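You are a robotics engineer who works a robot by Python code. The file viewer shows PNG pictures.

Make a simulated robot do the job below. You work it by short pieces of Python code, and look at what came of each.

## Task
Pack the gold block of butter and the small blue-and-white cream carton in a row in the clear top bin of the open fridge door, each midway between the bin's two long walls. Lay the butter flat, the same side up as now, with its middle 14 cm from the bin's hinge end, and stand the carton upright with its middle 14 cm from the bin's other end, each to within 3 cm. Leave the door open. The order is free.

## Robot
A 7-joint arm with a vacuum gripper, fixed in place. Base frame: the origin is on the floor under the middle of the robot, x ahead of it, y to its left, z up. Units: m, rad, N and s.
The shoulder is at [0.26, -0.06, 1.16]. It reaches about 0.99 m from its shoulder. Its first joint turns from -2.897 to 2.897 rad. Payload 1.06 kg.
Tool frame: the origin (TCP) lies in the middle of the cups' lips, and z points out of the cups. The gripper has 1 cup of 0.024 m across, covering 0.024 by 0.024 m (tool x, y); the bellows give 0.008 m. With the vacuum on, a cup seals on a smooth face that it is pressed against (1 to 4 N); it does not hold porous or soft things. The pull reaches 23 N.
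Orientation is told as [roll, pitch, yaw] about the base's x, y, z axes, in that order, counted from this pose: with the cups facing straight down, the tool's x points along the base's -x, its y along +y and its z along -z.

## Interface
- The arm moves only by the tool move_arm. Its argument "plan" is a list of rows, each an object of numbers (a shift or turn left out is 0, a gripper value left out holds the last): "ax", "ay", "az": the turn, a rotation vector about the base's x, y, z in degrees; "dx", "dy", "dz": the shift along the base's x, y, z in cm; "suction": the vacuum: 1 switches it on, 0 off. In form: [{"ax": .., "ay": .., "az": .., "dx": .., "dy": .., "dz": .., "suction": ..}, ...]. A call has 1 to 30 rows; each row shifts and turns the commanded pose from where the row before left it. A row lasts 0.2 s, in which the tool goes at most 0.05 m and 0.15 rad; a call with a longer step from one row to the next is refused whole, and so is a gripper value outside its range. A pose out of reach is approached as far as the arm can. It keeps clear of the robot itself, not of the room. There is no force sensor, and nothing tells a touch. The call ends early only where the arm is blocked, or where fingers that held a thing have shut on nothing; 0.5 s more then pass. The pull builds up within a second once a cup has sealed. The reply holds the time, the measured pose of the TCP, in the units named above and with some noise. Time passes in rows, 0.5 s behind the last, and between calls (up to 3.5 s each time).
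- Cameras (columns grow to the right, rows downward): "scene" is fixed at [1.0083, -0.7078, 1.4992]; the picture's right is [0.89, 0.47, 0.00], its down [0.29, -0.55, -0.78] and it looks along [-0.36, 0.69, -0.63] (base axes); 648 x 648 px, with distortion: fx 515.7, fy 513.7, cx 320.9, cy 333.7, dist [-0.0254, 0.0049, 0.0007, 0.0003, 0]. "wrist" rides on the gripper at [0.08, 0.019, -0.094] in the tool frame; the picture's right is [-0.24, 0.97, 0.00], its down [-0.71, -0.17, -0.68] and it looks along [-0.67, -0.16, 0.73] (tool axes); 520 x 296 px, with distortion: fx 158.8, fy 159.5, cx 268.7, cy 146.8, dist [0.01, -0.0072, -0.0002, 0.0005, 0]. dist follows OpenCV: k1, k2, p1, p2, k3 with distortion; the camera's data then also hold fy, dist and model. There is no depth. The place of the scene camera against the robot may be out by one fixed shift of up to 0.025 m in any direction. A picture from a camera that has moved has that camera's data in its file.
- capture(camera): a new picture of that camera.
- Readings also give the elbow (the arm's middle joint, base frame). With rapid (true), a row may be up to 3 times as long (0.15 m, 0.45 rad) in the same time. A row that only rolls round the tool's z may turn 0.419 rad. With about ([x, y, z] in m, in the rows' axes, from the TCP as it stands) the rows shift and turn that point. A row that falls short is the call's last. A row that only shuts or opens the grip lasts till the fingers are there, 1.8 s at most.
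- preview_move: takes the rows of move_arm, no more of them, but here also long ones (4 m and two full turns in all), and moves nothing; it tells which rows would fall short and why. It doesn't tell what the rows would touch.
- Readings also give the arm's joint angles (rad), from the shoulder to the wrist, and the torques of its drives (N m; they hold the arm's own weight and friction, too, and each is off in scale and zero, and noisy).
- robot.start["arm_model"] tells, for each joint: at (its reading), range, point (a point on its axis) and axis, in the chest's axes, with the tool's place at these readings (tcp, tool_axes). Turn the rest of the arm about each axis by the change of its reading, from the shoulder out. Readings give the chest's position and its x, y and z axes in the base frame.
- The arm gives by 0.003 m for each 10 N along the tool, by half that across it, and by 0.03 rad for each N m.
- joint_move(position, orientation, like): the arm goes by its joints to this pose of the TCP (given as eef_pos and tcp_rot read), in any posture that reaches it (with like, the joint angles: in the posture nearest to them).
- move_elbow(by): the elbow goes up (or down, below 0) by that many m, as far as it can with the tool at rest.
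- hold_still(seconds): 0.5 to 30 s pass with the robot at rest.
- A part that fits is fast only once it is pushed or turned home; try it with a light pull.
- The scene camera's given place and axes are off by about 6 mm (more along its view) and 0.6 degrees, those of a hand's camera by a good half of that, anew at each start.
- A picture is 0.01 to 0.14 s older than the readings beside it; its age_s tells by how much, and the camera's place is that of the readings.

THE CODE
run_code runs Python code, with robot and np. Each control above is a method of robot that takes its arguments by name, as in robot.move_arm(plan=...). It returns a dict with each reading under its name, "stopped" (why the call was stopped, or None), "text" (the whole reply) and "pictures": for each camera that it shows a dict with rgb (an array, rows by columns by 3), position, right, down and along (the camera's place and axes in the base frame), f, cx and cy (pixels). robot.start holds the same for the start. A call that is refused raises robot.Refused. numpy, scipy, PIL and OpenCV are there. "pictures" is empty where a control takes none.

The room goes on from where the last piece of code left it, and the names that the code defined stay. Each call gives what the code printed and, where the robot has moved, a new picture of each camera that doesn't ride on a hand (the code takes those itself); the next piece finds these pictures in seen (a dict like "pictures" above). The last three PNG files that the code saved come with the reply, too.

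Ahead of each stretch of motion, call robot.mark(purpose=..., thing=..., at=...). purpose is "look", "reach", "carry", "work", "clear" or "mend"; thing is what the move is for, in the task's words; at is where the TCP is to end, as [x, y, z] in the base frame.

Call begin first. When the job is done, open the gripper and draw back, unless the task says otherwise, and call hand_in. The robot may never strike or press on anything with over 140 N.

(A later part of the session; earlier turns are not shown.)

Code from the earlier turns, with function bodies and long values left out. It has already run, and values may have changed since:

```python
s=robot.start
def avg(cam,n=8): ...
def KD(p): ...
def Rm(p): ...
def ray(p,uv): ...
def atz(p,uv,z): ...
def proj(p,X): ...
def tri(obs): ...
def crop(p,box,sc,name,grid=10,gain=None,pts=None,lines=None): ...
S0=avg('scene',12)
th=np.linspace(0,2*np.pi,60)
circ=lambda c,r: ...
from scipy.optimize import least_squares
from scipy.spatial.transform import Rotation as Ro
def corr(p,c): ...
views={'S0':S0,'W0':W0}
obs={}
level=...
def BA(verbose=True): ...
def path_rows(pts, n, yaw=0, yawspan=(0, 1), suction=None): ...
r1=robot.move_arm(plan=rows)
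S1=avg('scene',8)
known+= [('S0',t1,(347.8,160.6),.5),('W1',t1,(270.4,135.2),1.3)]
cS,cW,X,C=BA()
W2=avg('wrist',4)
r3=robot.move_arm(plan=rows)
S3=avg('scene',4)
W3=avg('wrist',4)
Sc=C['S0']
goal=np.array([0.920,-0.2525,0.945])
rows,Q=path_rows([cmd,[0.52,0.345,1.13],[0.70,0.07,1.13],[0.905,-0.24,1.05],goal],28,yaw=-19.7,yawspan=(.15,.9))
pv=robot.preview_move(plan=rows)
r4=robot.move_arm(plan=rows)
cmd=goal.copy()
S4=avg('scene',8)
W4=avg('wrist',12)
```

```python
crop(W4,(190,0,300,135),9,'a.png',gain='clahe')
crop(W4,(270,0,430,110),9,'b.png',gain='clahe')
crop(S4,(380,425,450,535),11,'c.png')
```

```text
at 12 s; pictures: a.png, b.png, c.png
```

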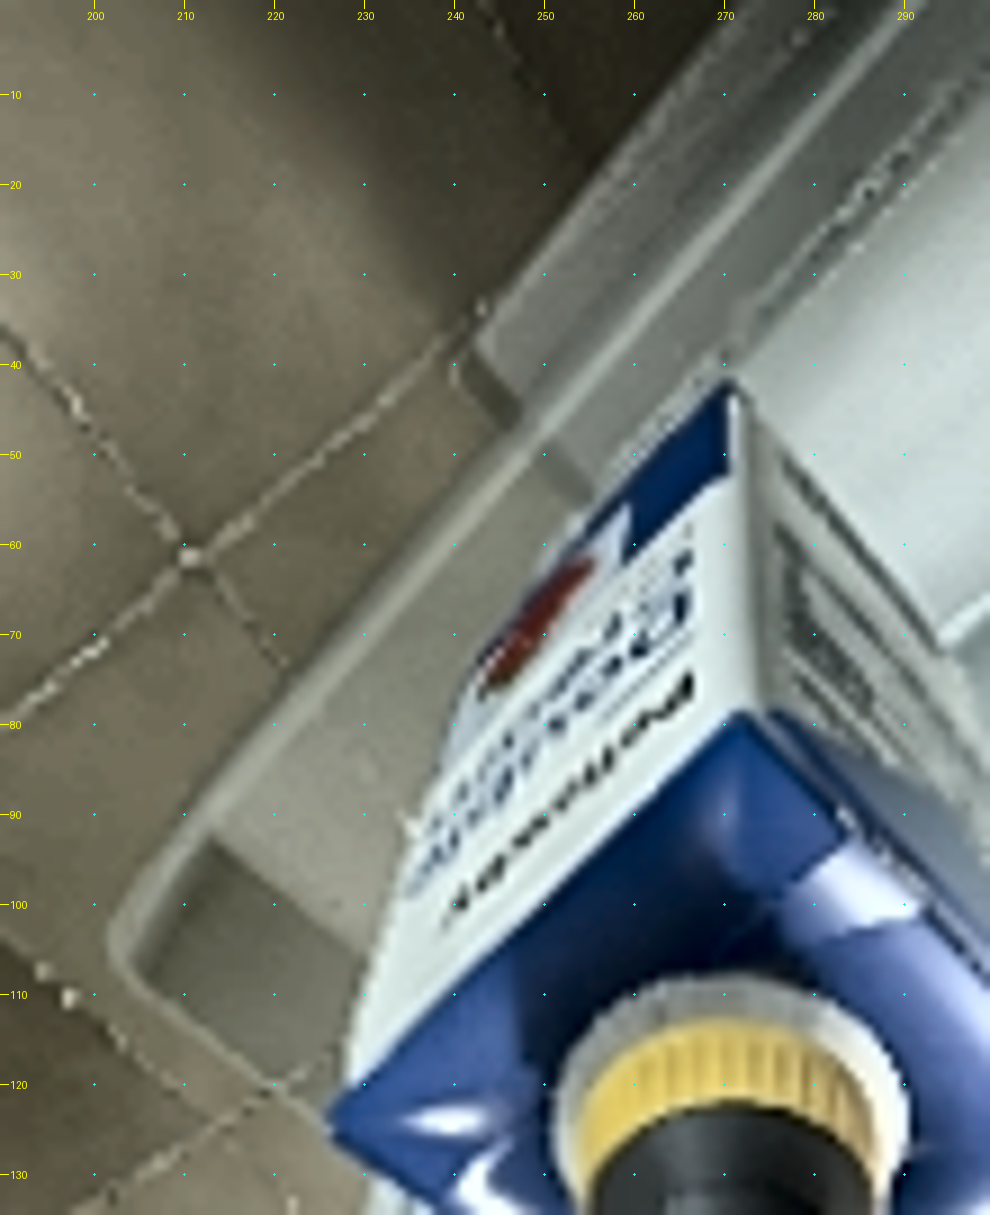

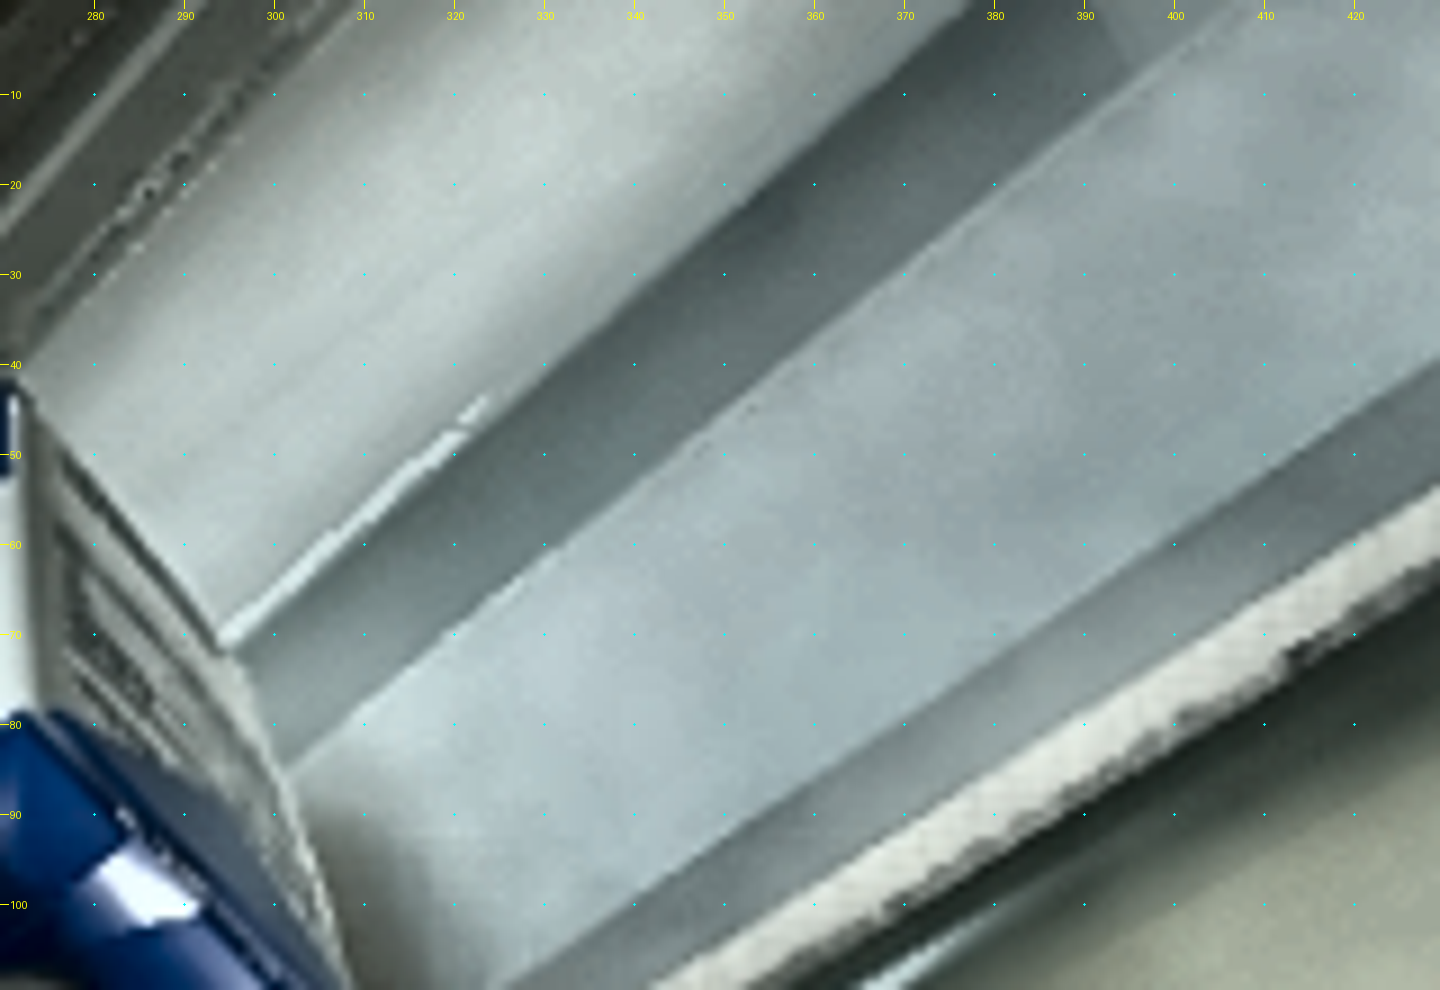

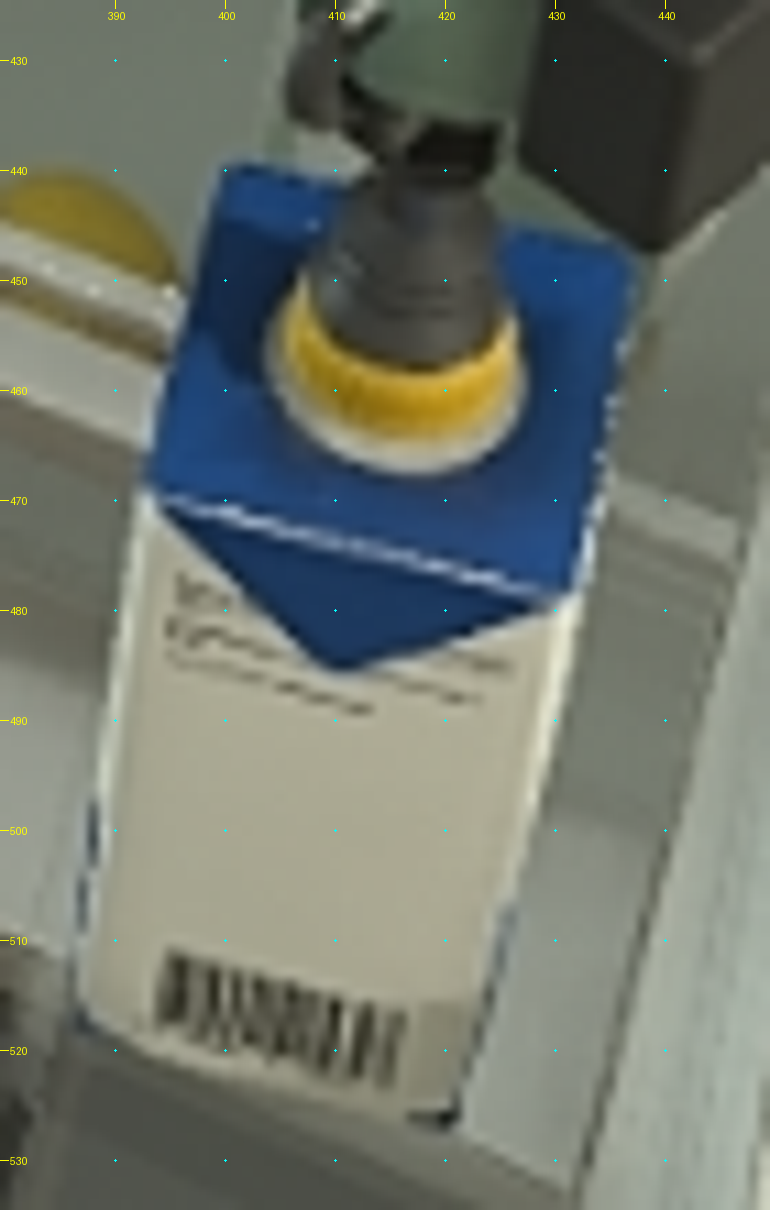

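```python
views['W4']=W4
t4=np.array([0.9197,-0.2532,0.9459])
known+=[('S0',t4,(416.3,451.5),1.0)]
obs['c4 -x-y']=[('S0',(392.3,469),.6),('W4',(225.5,124.5),.8)]
obs['c4 -x+y']=[('S0',(399.7,439),.6),('W4',(272.3,78.3),.8)]
obs['c4 +x+y']=[('S0',(437.8,447.5),.6),('W4',(315,125),.8)]
level.append(['c4 -x-y','c4 -x+y','c4 +x+y'])
obs['bin free outer top'].append(('W4',(202,105),1.5))
cS,cW,X,C=BA()
edges=[('W4',('n',0),'r',[(289,1),(270,24),(249,47),(230,69),(211,91),(204,101)]),
('W4',('s',1),'r',[(206,110),(215,117),(225,124)]),
('W4',('s',1),'f',[(213,92),(229,105)]),
('W4',('n',1),'f',[(296,71),(330,42),(377,0)]),
('W4',('n',1),'r',[(302,85),(350,45),(404,1)]),
('S0',('n',0),'r',[(402,442),(373.5,545),(359.5,594)]),
('S0',('s',1),'r',[(365,604),(420,622)]),
('S0',('s',1),'f',[(372,624),(410,636)]),
('S0',('s',0),'f',[(414.5,414.5),(455,423)]),
('S0',('s',0),'r',[(419,389)]),
('S0',('n',1),'f',[(421,590),(454.5,437)]),
('S0',('n',1),'r',[(453,465)]),
('S0',('n',0),'f',[(408,433),(413,411),(366,597)])]
def bp(b,s_,n_,z):
    u=np.array([np.sin(b[2]),-np.cos(b[2])]);n=np.array([np.cos(b[2]),np.sin(b[2])])
    return np.r_[b[:2]+s_*u+n_*n,z]
def inb(b,P):
    u=np.array([np.sin(b[2]),-np.cos(b[2])]);n=np.array([np.cos(b[2]),np.sin(b[2])]);d=np.array(P)[:2]-b[:2]
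    return np.array([d@u,d@n,P[2]])
def eres(b):
    r=[]
    for v,(k,i),lv,uvs in edges:
        z=b[5] if lv=='r' else b[6]
        A,B=(bp(b,0,i*b[4],z),bp(b,b[3],i*b[4],z)) if k=='n' else (bp(b,i*b[3],0,z),bp(b,i*b[3],b[4],z))
        for uv in uvs:
            o,d=ray(C[v],uv);N=np.cross(A-o,B-o);r.append(d@N/np.linalg.norm(N)*C[v]['f'])
    return np.array(r)
R=least_squares(eres,[.8263,.0297,.165,.436,.09,.775,.708],x_scale=.001,loss='soft_l1');b=R.x
print(b,np.degrees(b[2]),np.sqrt(np.diag(np.linalg.inv(R.jac.T@R.jac))));print(np.round(R.fun,1));print(inb(b,t4))
def binlines(p,b):
    L=[]
    for z in b[5:7]:
        c=[bp(b,0,0,z),bp(b,b[3],0,z),bp(b,b[3],b[4],z),bp(b,0,b[4],z)]
        for i in range(4):
            P=np.linspace(c[i],c[(i+1)%4],30);Y=(P-p['position'])@Rm(p);ok=(Y[:,2]>0)&(np.hypot(Y[:,0],Y[:,1])<1.9*Y[:,2])
            if ok.sum()>1:L.append(proj(p,P[ok]))
    return L
crop(W4,(190,0,430,135),6,'a.png',gain='clahe',lines=binlines(C['W4'],b),grid=20)
crop(S0,(340,370,500,648),5,'c.png',gain='clahe',grid=20,lines=binlines(C['S0'],b))
```

```text
cost 18.646257661311353 62 [ 0.0133 -0.0046 -0.0068  0.0002 -0.0161 -0.0073] [-0.0027  0.0042  0.0032 -0.0013  0.0022 -0.0021]
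cap [0.4926 0.3919 1.0403] [0.001  0.0008 0.0012] [('S0', [-0.3, 0.3]), ('W0', [0.5, -0.4]), ('W1', [-0.5, 0.8])]
b_near_left(-x,-y) [0.4533 0.1575 0.9437] [0.0011 0.0014 0.001 ] [('S0', [-0.0, -0.0]), ('W0', [-0.2, -0.1]), ('W1', [0.3, 0.1])]
b(+x,-y) [0.5503 0.1575 0.9437] [0.0012 0.0015 0.001 ] [('S0', [-0.3, 0.0]), ('W0', [0.0, -0.0]), ('W1', [0.5, 0.4])]
b(+x,+y) [0.551  0.2171 0.9436] [0.0012 0.0014 0.001 ] [('S0', [-0.2, -0.0]), ('W0', [0.2, -0.3]), ('W1', [-0.1, 0.9])]
c top -x-y [0.4836 0.3575 1.0261] [0.0009 0.0009 0.0009] [('S0', [0.2, -0.4]), ('W0', [-1.2, 0.5]), ('W1', [1.3, -1.0])]
c top -x+y [0.4567 0.4019 1.0262] [0.0009 0.0008 0.001 ] [('S0', [0.2, 0.1]), ('W0', [-0.1, -0.1]), ('W1', [0.0, 0.0])]
c top +x+y [0.5019 0.4284 1.026 ] [0.001  0.0009 0.001 ] [('S0', [-0.3, 0.1]), ('W0', [0.2, 0.0]), ('W1', [-0.1, 0.3])]
c top +x-y [0.5292 0.3823 1.026 ] [0.0012 0.0012 0.001 ] [('S0', [-0.0, -0.1]), ('W0', [-0.0, 0.0])]
fridge -x-y [0.425  0.1441 0.9019] [0.0018 0.0028 0.0022] [('S0', [-0.2, -0.4]), ('W0', [-0.2, -0.5]), ('W1', [0.1, 0.4])]
fridge -x+y [0.4256 0.6523 0.9019] [0.0025 0.0034 0.0022] [('S0', [0.3, -0.0]), ('W0', [-0.1, -0.2])]
fridge +x+y [0.9726 0.6499 0.9019] [0.004  0.0041 0.0022] [('S0', [-0.3, 0.8]), ('W0', [0.1, -0.1]), ('W1', [0.3, 0.6])]
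bin free outer top [ 0.9079 -0.3963  0.7729] [0.0018 0.0024 0.0039] [('S0', [0.6, 0.0]), ('W0', [0.0, -0.4]), ('W4', [-0.7, -0.2])]
bin free outer bot [ 0.9096 -0.3953  0.7036] [0.0027 0.0041 0.008 ] [('S0', [0.0, -0.0]), ('W0', [-0.0, -0.0])]
door top free inner [ 1.0257 -0.4307  0.8939] [0.002  0.0036 0.0066] [('S0', [0.0, -0.0]), ('W0', [-0.1, -0.1])]
door top free outer [ 1.073  -0.4234  0.8982] [0.0023 0.0037 0.0067] [('S0', [-0.1, 0.1]), ('W0', [0.6, 0.5])]
gasket top free [ 1.0129 -0.4197  0.8841] [0.002  0.0037 0.0066] [('S0', [0.0, -0.0]), ('W0', [-0.1, -0.1])]
c4 -x-y [ 0.8988 -0.2852  0.9311] [0.0009 0.001  0.0014] [('S0', [0.2, -0.1]), ('W4', [-0.3, -0.0])]
c4 -x+y [ 0.8882 -0.2324  0.9311] [0.0008 0.0008 0.0014] [('S0', [0.3, -0.0]), ('W4', [-0.2, -0.1])]
c4 +x+y [ 0.9403 -0.2222  0.9312] [0.0011 0.0009 0.0014] [('S0', [-0.3, 0.3]), ('W4', [0.4, 0.1])]
S0 [ 0.172  -0.0765]
W0 [-0.9932 -0.1456]
S0 [0.1045 0.1364]
W1 [-0.0064  0.1179]
S0 [ 0.6179 -0.3904]
[0.8335 0.0282 0.1714 0.4324 0.0942 0.7749 0.7074] 9.819143670089936 [0.0016 0.0034 0.0048 0.0041 0.0014 0.0021 0.003 ]
[ 0.7  0.3  1.   1.   1.   0.   0.1  0.3 -0.  -0.2 -0.5 -0.1 -0.7 -0.2
 -0.8 -0.3 -0.2 -0.3 -0.8 -0.7  1.7  1.3 -1.1 -2.   1.2  0.1 -1.4  6.4
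  1.5 -0.1 -0.8  0.1 -3.6]
[0.292  0.0369 0.9459]
at 12 s; pictures: a.png, c.png
```

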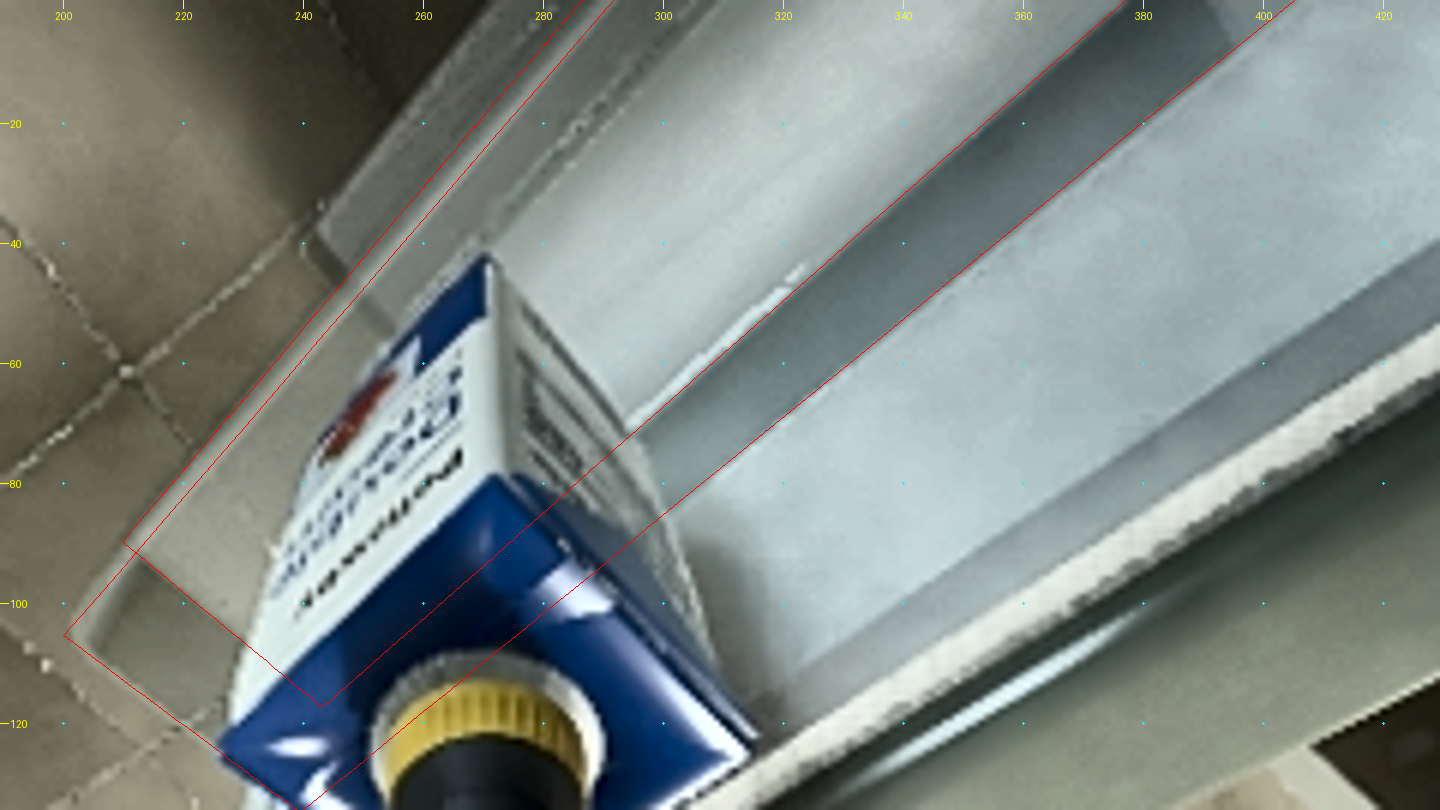

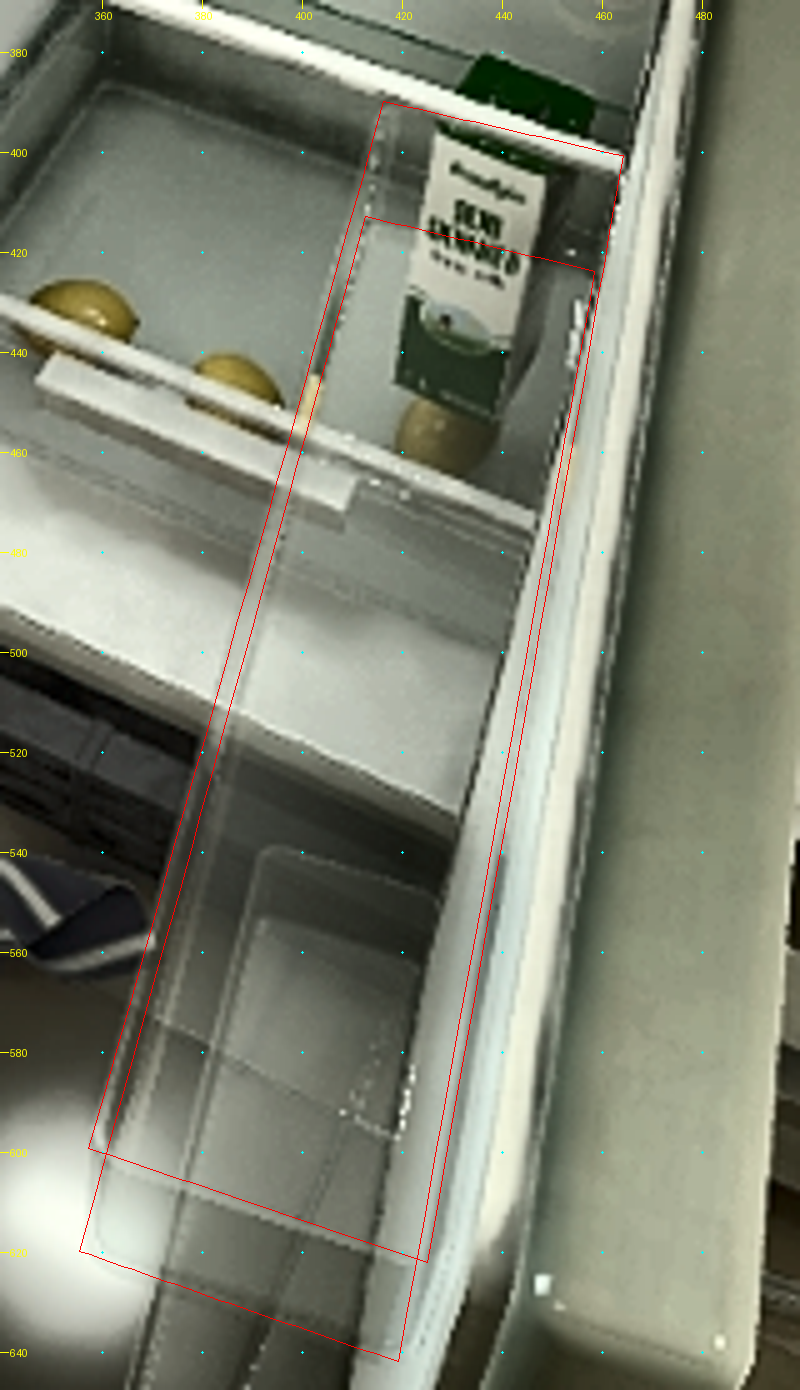

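```python
for n,uv in [('c4 -x-y',(386.5,518.5))]:
    P=X[n];o,d=ray(C['S0'],uv);t=((P-o)[:2]@d[:2])/(d[:2]@d[:2]);print(n,o+t*d)
tgt=bp(b,b[3]-.14,.048,.8415);print(tgt)
goal=cmd+(tgt-t4)
rows,Q=path_rows([cmd,[goal[0],goal[1],cmd[2]-.015],[goal[0],goal[1],cmd[2]-.05],goal],10,yaw=-1.3,yawspan=(0,.4))
robot.mark(purpose='carry',thing='cream carton',at=tgt.tolist())
r5=robot.move_arm(plan=rows);cmd=goal.copy();print(r5['text'],cmd)
S5=avg('scene',6);W5=avg('wrist',8);print(W5['position'],W5['along'])
crop(S5,(345,440,505,648),5,'a.png',grid=20)
crop(W5,(0,0,520,296),3,'b.png',grid=20,lines=binlines(corr(W5,cW),b))
crop(W5,(215,30,325,170),8,'c.png')
```

```text
c4 -x-y [ 0.8998 -0.2849  0.8102]
[ 0.9307 -0.2517  0.8415]
t: 14.8
eef_pos: [0.93, -0.2497, 0.8426]
tcp_rot: [-0.001, 0.005, -0.367]
joint angles: [0.117, 1.232, -0.129, 1.087, 0.164, 0.834, 0.096]
joint torques: [0.9, -15.91, -0.63, -0.81, 0.22, 0.25, 0.01]
elbow: [0.6611, -0.1109, 1.2598]
joints allow a turn about the tool's z of: [3.142, -3.84]
chest position: [0.2602, 0.0002, 1.1597]
chest axes: [[1.0, 0.0, -0.001], [0.0, 1.0, 0.0002], [0.001, -0.0002, 1.0]] [ 0.931  -0.251   0.8406]
[ 0.8625 -0.2035  0.9361] [ 0.5598 -0.3879 -0.7322]
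at 15 s; pictures: scene, a.png, b.png, c.png
```

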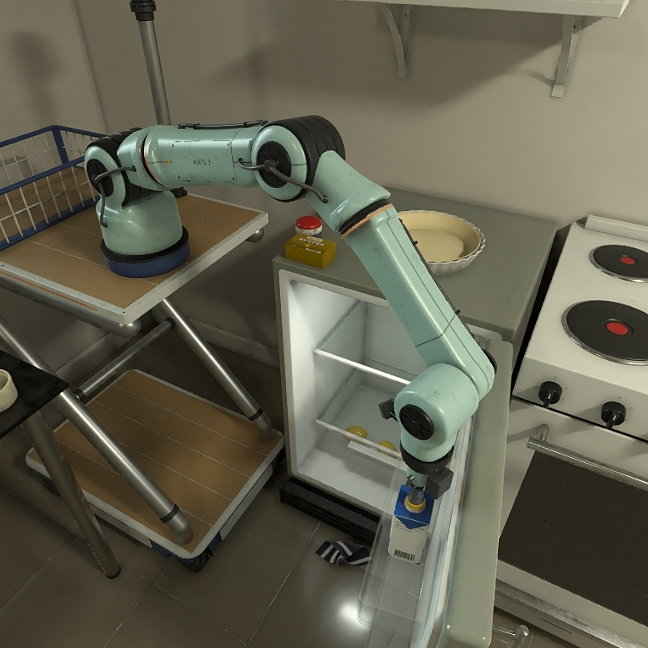

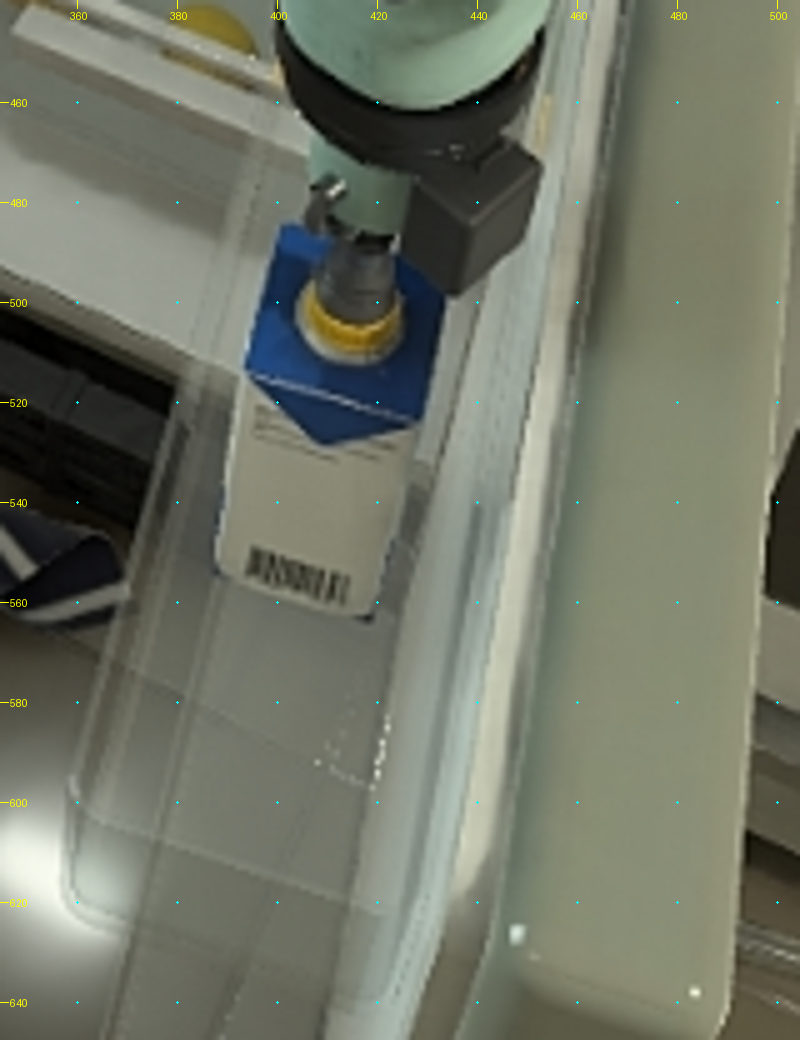

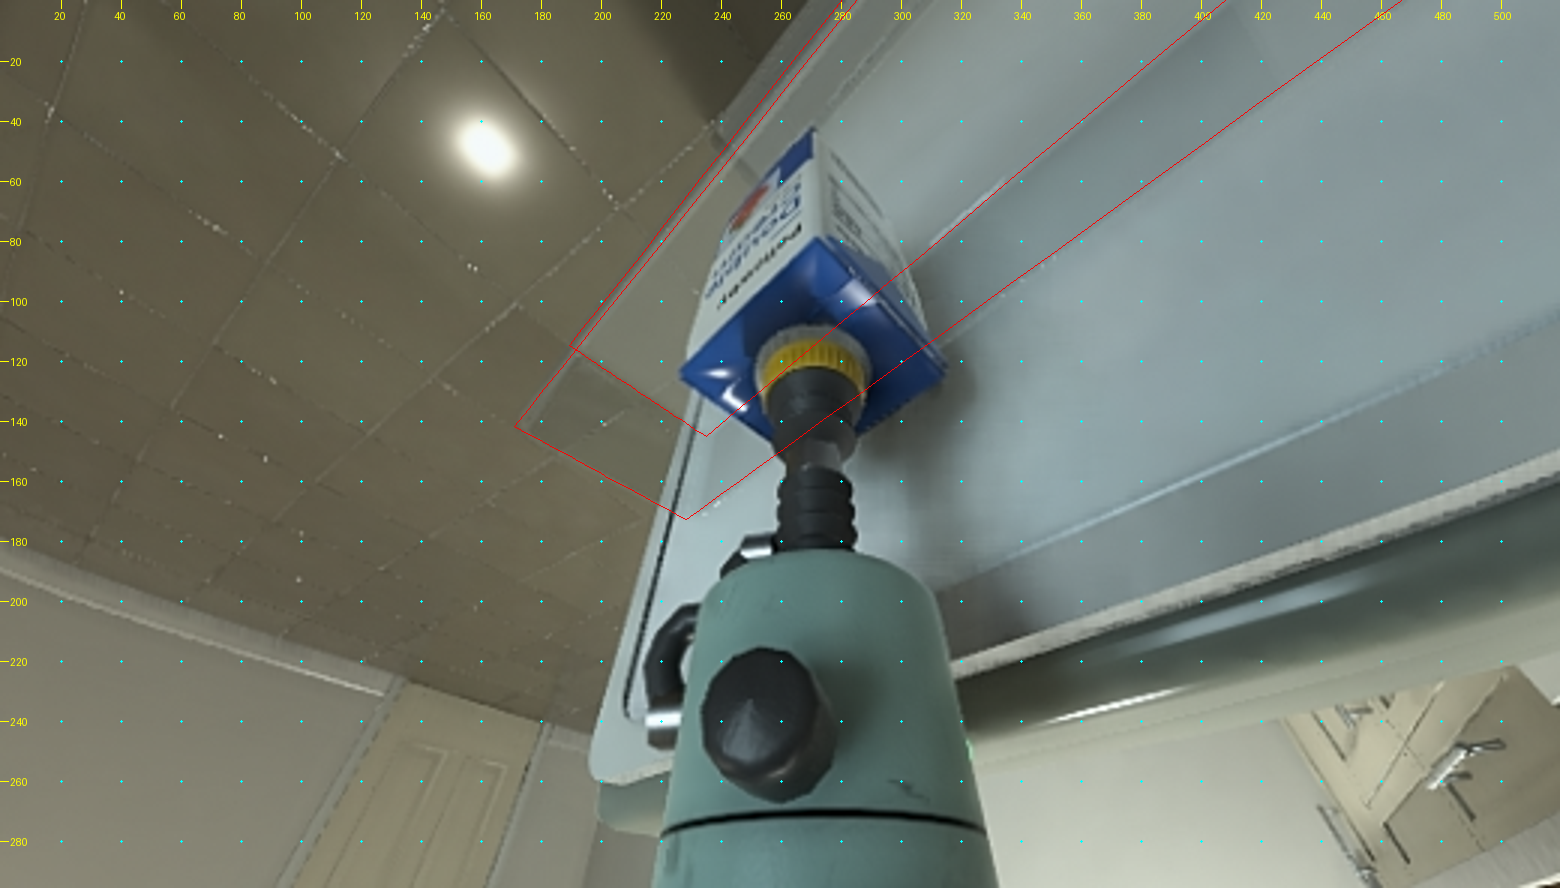

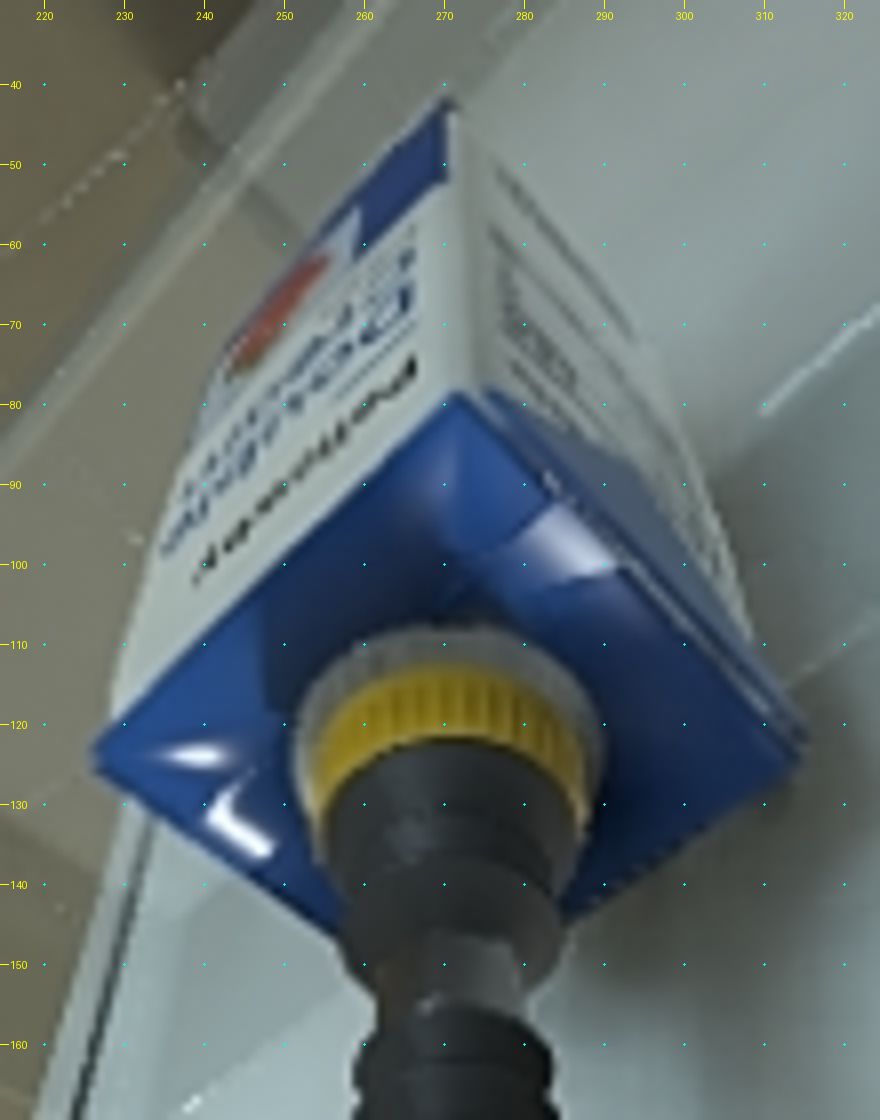

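```python
def cupedge(p):
    g=p['rgb'][112:132,268:273].mean(1)[:,0];d=-np.diff(g);i=np.argmax(d);w=d[i-1:i+2].clip(0);return 112.5+(w@np.arange(i-1,i+2))/w.sum()
robot.mark(purpose='carry',thing='cream carton',at=[0.9307,-0.2517,0.838])
r6=robot.move_arm(plan=[dict(dz=-.25),dict(dz=-.15)]);cmd=cmd+[0,0,-.004];print(r6['text'],cmd)
W6=avg('wrist',6);print(W6['position'],W6['along']);print([cupedge(p) for p in (W2,W3,W4,W5,W6)])
crop(W6,(215,30,325,170),8,'c.png')
```

```text
t: 15.7
eef_pos: [0.9308, -0.2511, 0.8422]
tcp_rot: [0.0, 0.004, -0.365]
joint angles: [0.117, 1.237, -0.127, 1.08, 0.162, 0.836, 0.096]
joint torques: [-0.44, -12.37, 0.46, 1.05, 0.66, -0.13, 0.09]
elbow: [0.6583, -0.1115, 1.258]
joints allow a turn about the tool's z of: [3.142, -3.84]
chest position: [0.2598, 0.0004, 1.1597]
chest axes: [[1.0, 0.0, -0.0007], [0.0, 1.0, 0.0001], [0.0007, -0.0001, 1.0]] [ 0.931  -0.251   0.8366]
[ 0.8629 -0.2048  0.9348] [ 0.5632 -0.3874 -0.7298]
[np.float64(124.29871794871795), np.float64(123.80456226880395), np.float64(121.818610796527), np.float64(121.5002881014117), np.float64(121.80556652191078)]
at 16 s; pictures: scene, c.png
```

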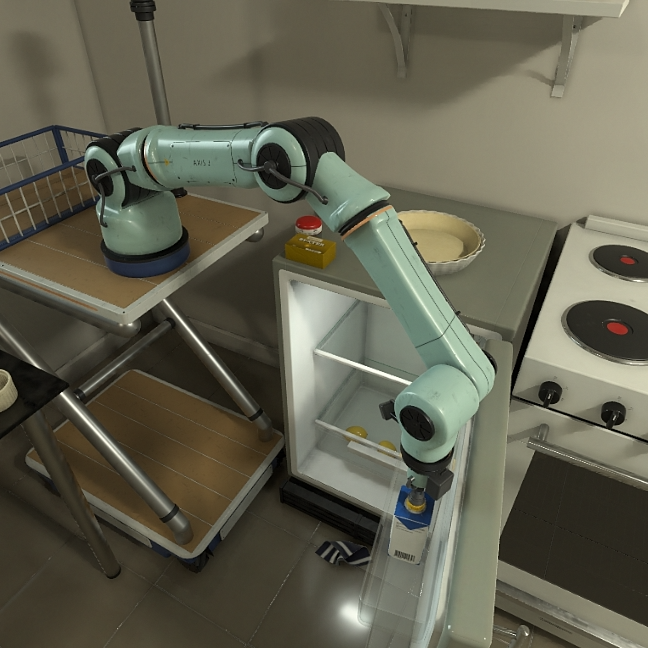

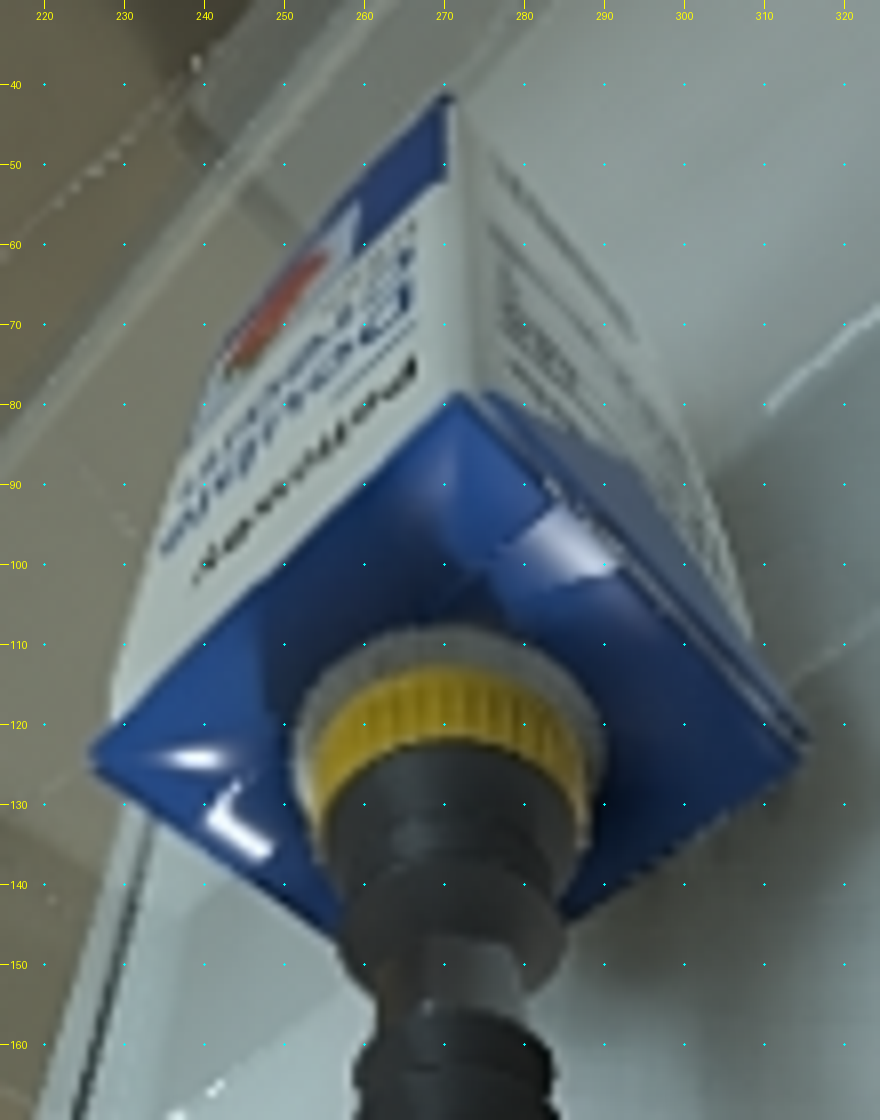

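```python
robot.mark(purpose='clear',thing='cream carton',at=[0.926,-0.25,0.877])
rows=[dict(suction=0),dict(dz=0),dict(dz=.2),dict(dz=.7),dict(dz=1.3,dx=-.1),dict(dz=1.8,dx=-.4,dy=.1)]
r7=robot.move_arm(plan=rows);cmd=cmd+[-.005,.001,.04];print(r7['text'],cmd)
S7=avg('scene',4);W7=avg('wrist',6);print(W7['position'],W7['along'])
def line_nz(ob):
    def f(x):
        r=[]
        for p,uv in ob:
            o,d=ray(p,uv);N=np.cross(bp(b,0,*x)-o,bp(b,.4,*x)-o);r.append(d@N/np.linalg.norm(N)*p['f'])
        return r
    R=least_squares(f,[.1,.85]);return R.x,R.fun
w4,w5=C['W4'],corr(W5,cW)
print('lip low',line_nz([(w4,(325,109)),(w4,(430,39)),(w5,(335,186)),(w5,(470,124))]))
print('gasket',line_nz([(w4,(342,109)),(w4,(430,53.5)),(w5,(317,221)),(w5,(519,151))]))
crop(S7,(345,440,505,648),5,'a.png',grid=20)
crop(W7,(0,0,520,296),3,'b.png',grid=20,lines=binlines(corr(W7,cW),b))
```

```text
t: 17.6
eef_pos: [0.9254, -0.2484, 0.8776]
tcp_rot: [0.0, 0.004, -0.365]
joint angles: [0.108, 1.157, -0.138, 1.145, 0.168, 0.853, 0.091]
joint torques: [-0.72, -28.07, -2.19, -6.2, -0.79, 0.39, 0.11]
elbow: [0.6526, -0.1069, 1.2881]
joints allow a turn about the tool's z of: [3.316, -3.84]
chest position: [0.2606, -0.0001, 1.1595]
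chest axes: [[1.0, 0.0, -0.0014], [0.0, 1.0, 0.0005], [0.0014, -0.0005, 1.0]] [ 0.926  -0.25    0.8766]
[ 0.8573 -0.2026  0.9721] [ 0.5608 -0.3875 -0.7317]
lip low (array([0.0976, 0.8692]), array([ 0.217 , -0.2349, -0.96  ,  0.9718]))
gasket (array([0.0948, 0.8909]), array([ 0.2097, -0.2257, -0.0195,  0.0188]))
at 18 s; pictures: scene, a.png, b.png
```

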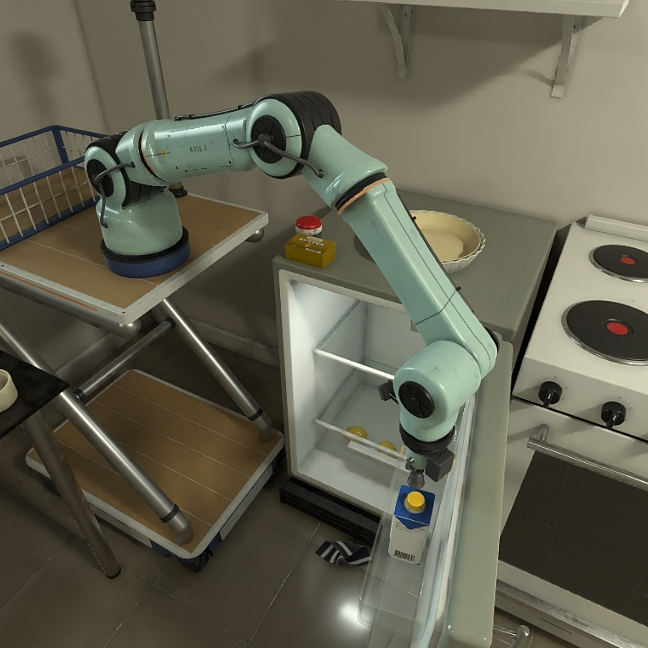

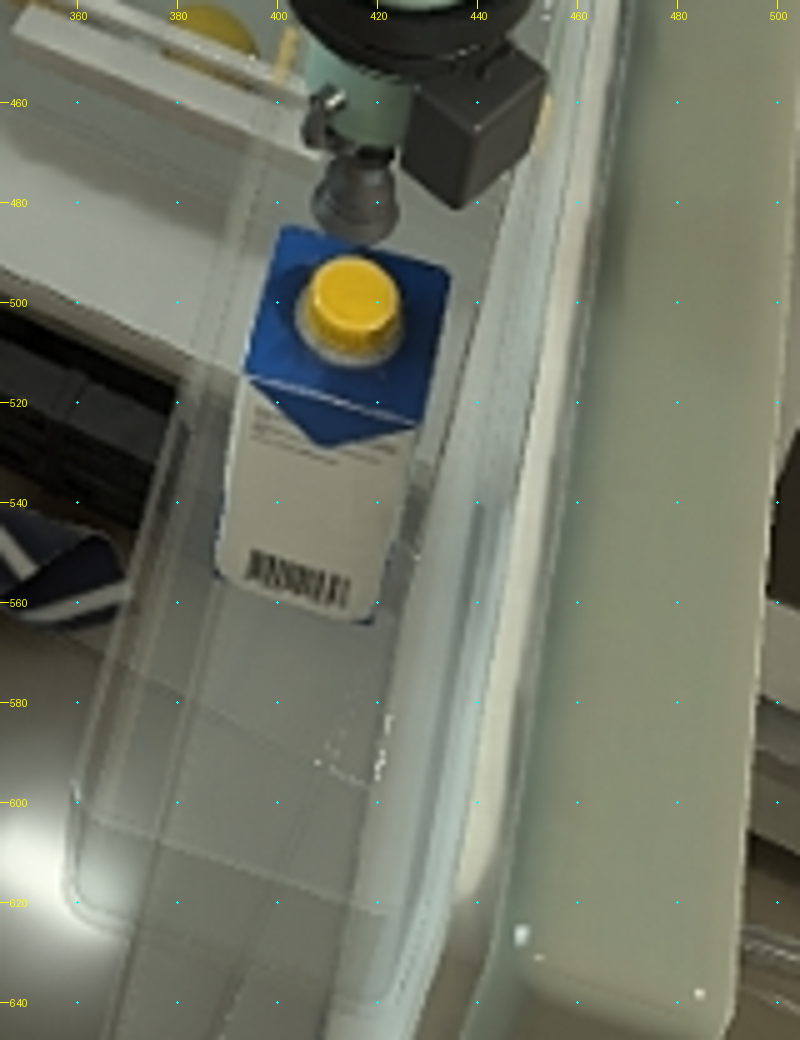

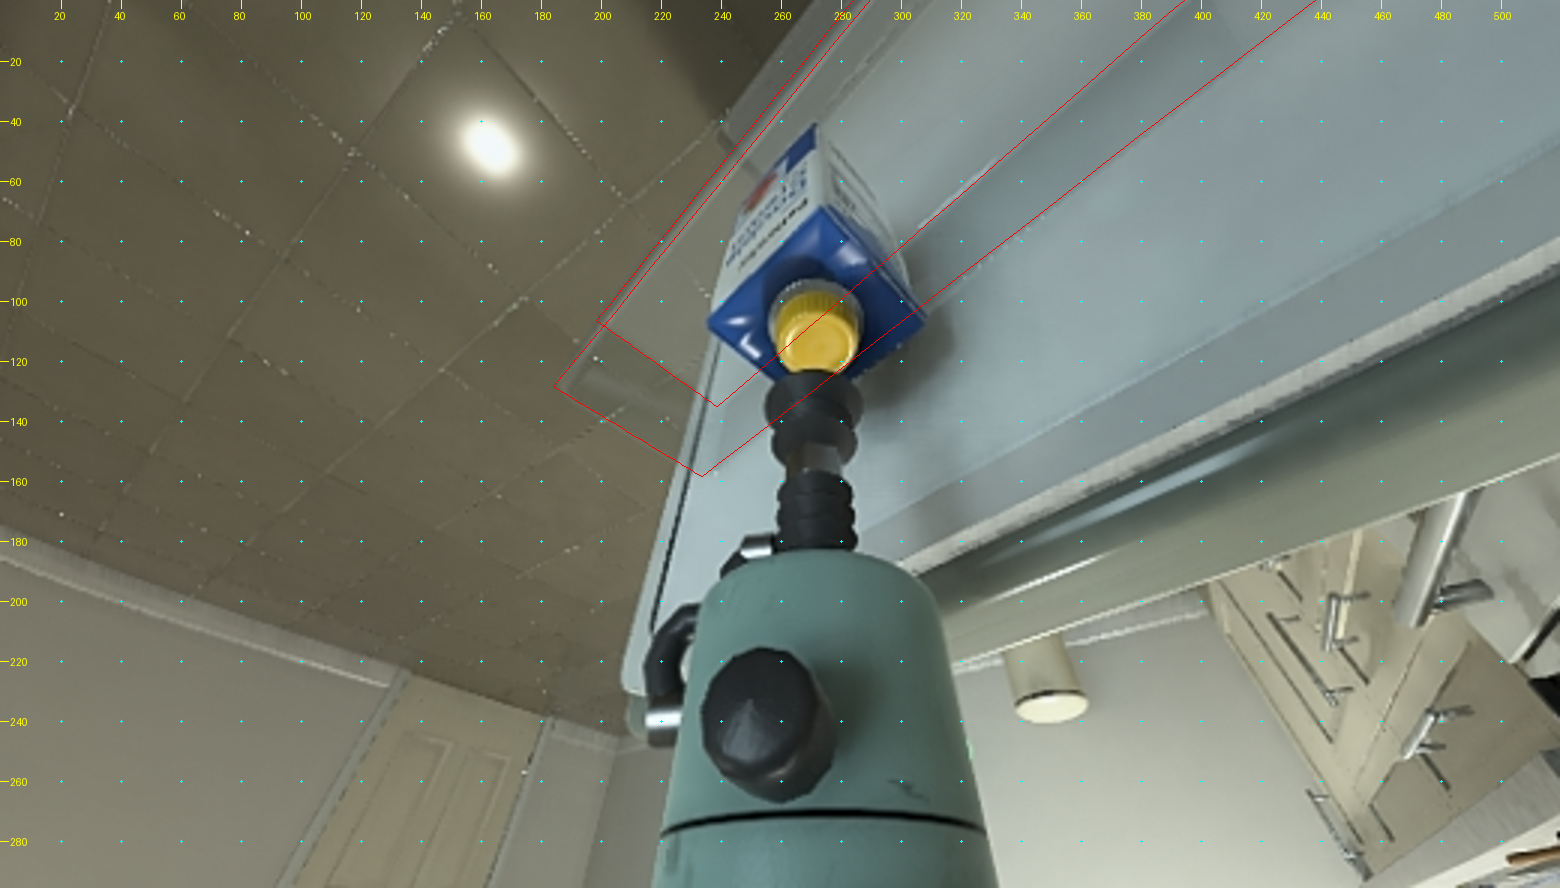

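```python
am=s['arm_model'];CH=np.array([0.2605,0,1.1597])
def FK(q):
    R=np.eye(3);t=np.zeros(3);pts=[];axs=[]
    for i in range(7):
        p=np.array(am['point'][i]);a=np.array(am['axis'][i]);a=a/np.linalg.norm(a)
        pts.append(R@p+t+CH);axs.append(R@a)
        Ri=Ro.from_rotvec(a*(q[i]-am['at'][i])).as_matrix();t=R@(p-Ri@p)+t;R=R@Ri
    return np.array(pts),np.array(axs),R@np.array(am['tcp'])+t+CH,R@np.array(am['tool_axes']).T
def ring(c,a,r):
    e=np.cross(a,[.3,.2,1]);e/=np.linalg.norm(e);f=np.cross(a,e);return c+r*(np.outer(np.cos(th),e)+np.outer(np.sin(th),f))
for nm,S,r,box,k in [('a.png',S4,r4,(370,250,530,440),7),('b.png',S5,r5,(370,310,530,500),7),('c.png',S1,r1,(290,20,400,170),8)]:
    P,A,T,Rt=FK(r['joint angles']);print(T,r['eef_pos'],P[5],A[5],A[4]);c=P[5]+(np.array(r['eef_pos'])-T)
    a=A[5]
    L=[proj(C['S0'],[c-.12*a,c+.12*a]),proj(C['S0'],[c,T])]
    crop(S,box,k,nm,grid=20,lines=L,pts=proj(C['S0'],[c+d*a for d in np.arange(-.12,.121,.02)]))
```

```text
[ 0.9178 -0.2537  0.9482] [0.9197, -0.2538, 0.9461] [ 0.9178 -0.2537  1.1462] [ 0.2811  0.9597 -0.0001] [ 0.7636 -0.2238 -0.6056]
[ 0.9288 -0.2515  0.8451] [0.93, -0.2497, 0.8426] [ 0.9292 -0.2516  1.0431] [ 0.2677  0.9635 -0.0001] [ 0.7127 -0.1981 -0.6729]
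[0.4916 0.3921 1.0649] [0.4914, 0.3942, 1.0625] [0.4915 0.3921 1.2629] [-0.9464  0.3229 -0.0008] [ 0.2177  0.6361 -0.7403]
at 18 s; pictures: a.png, b.png, c.png
```

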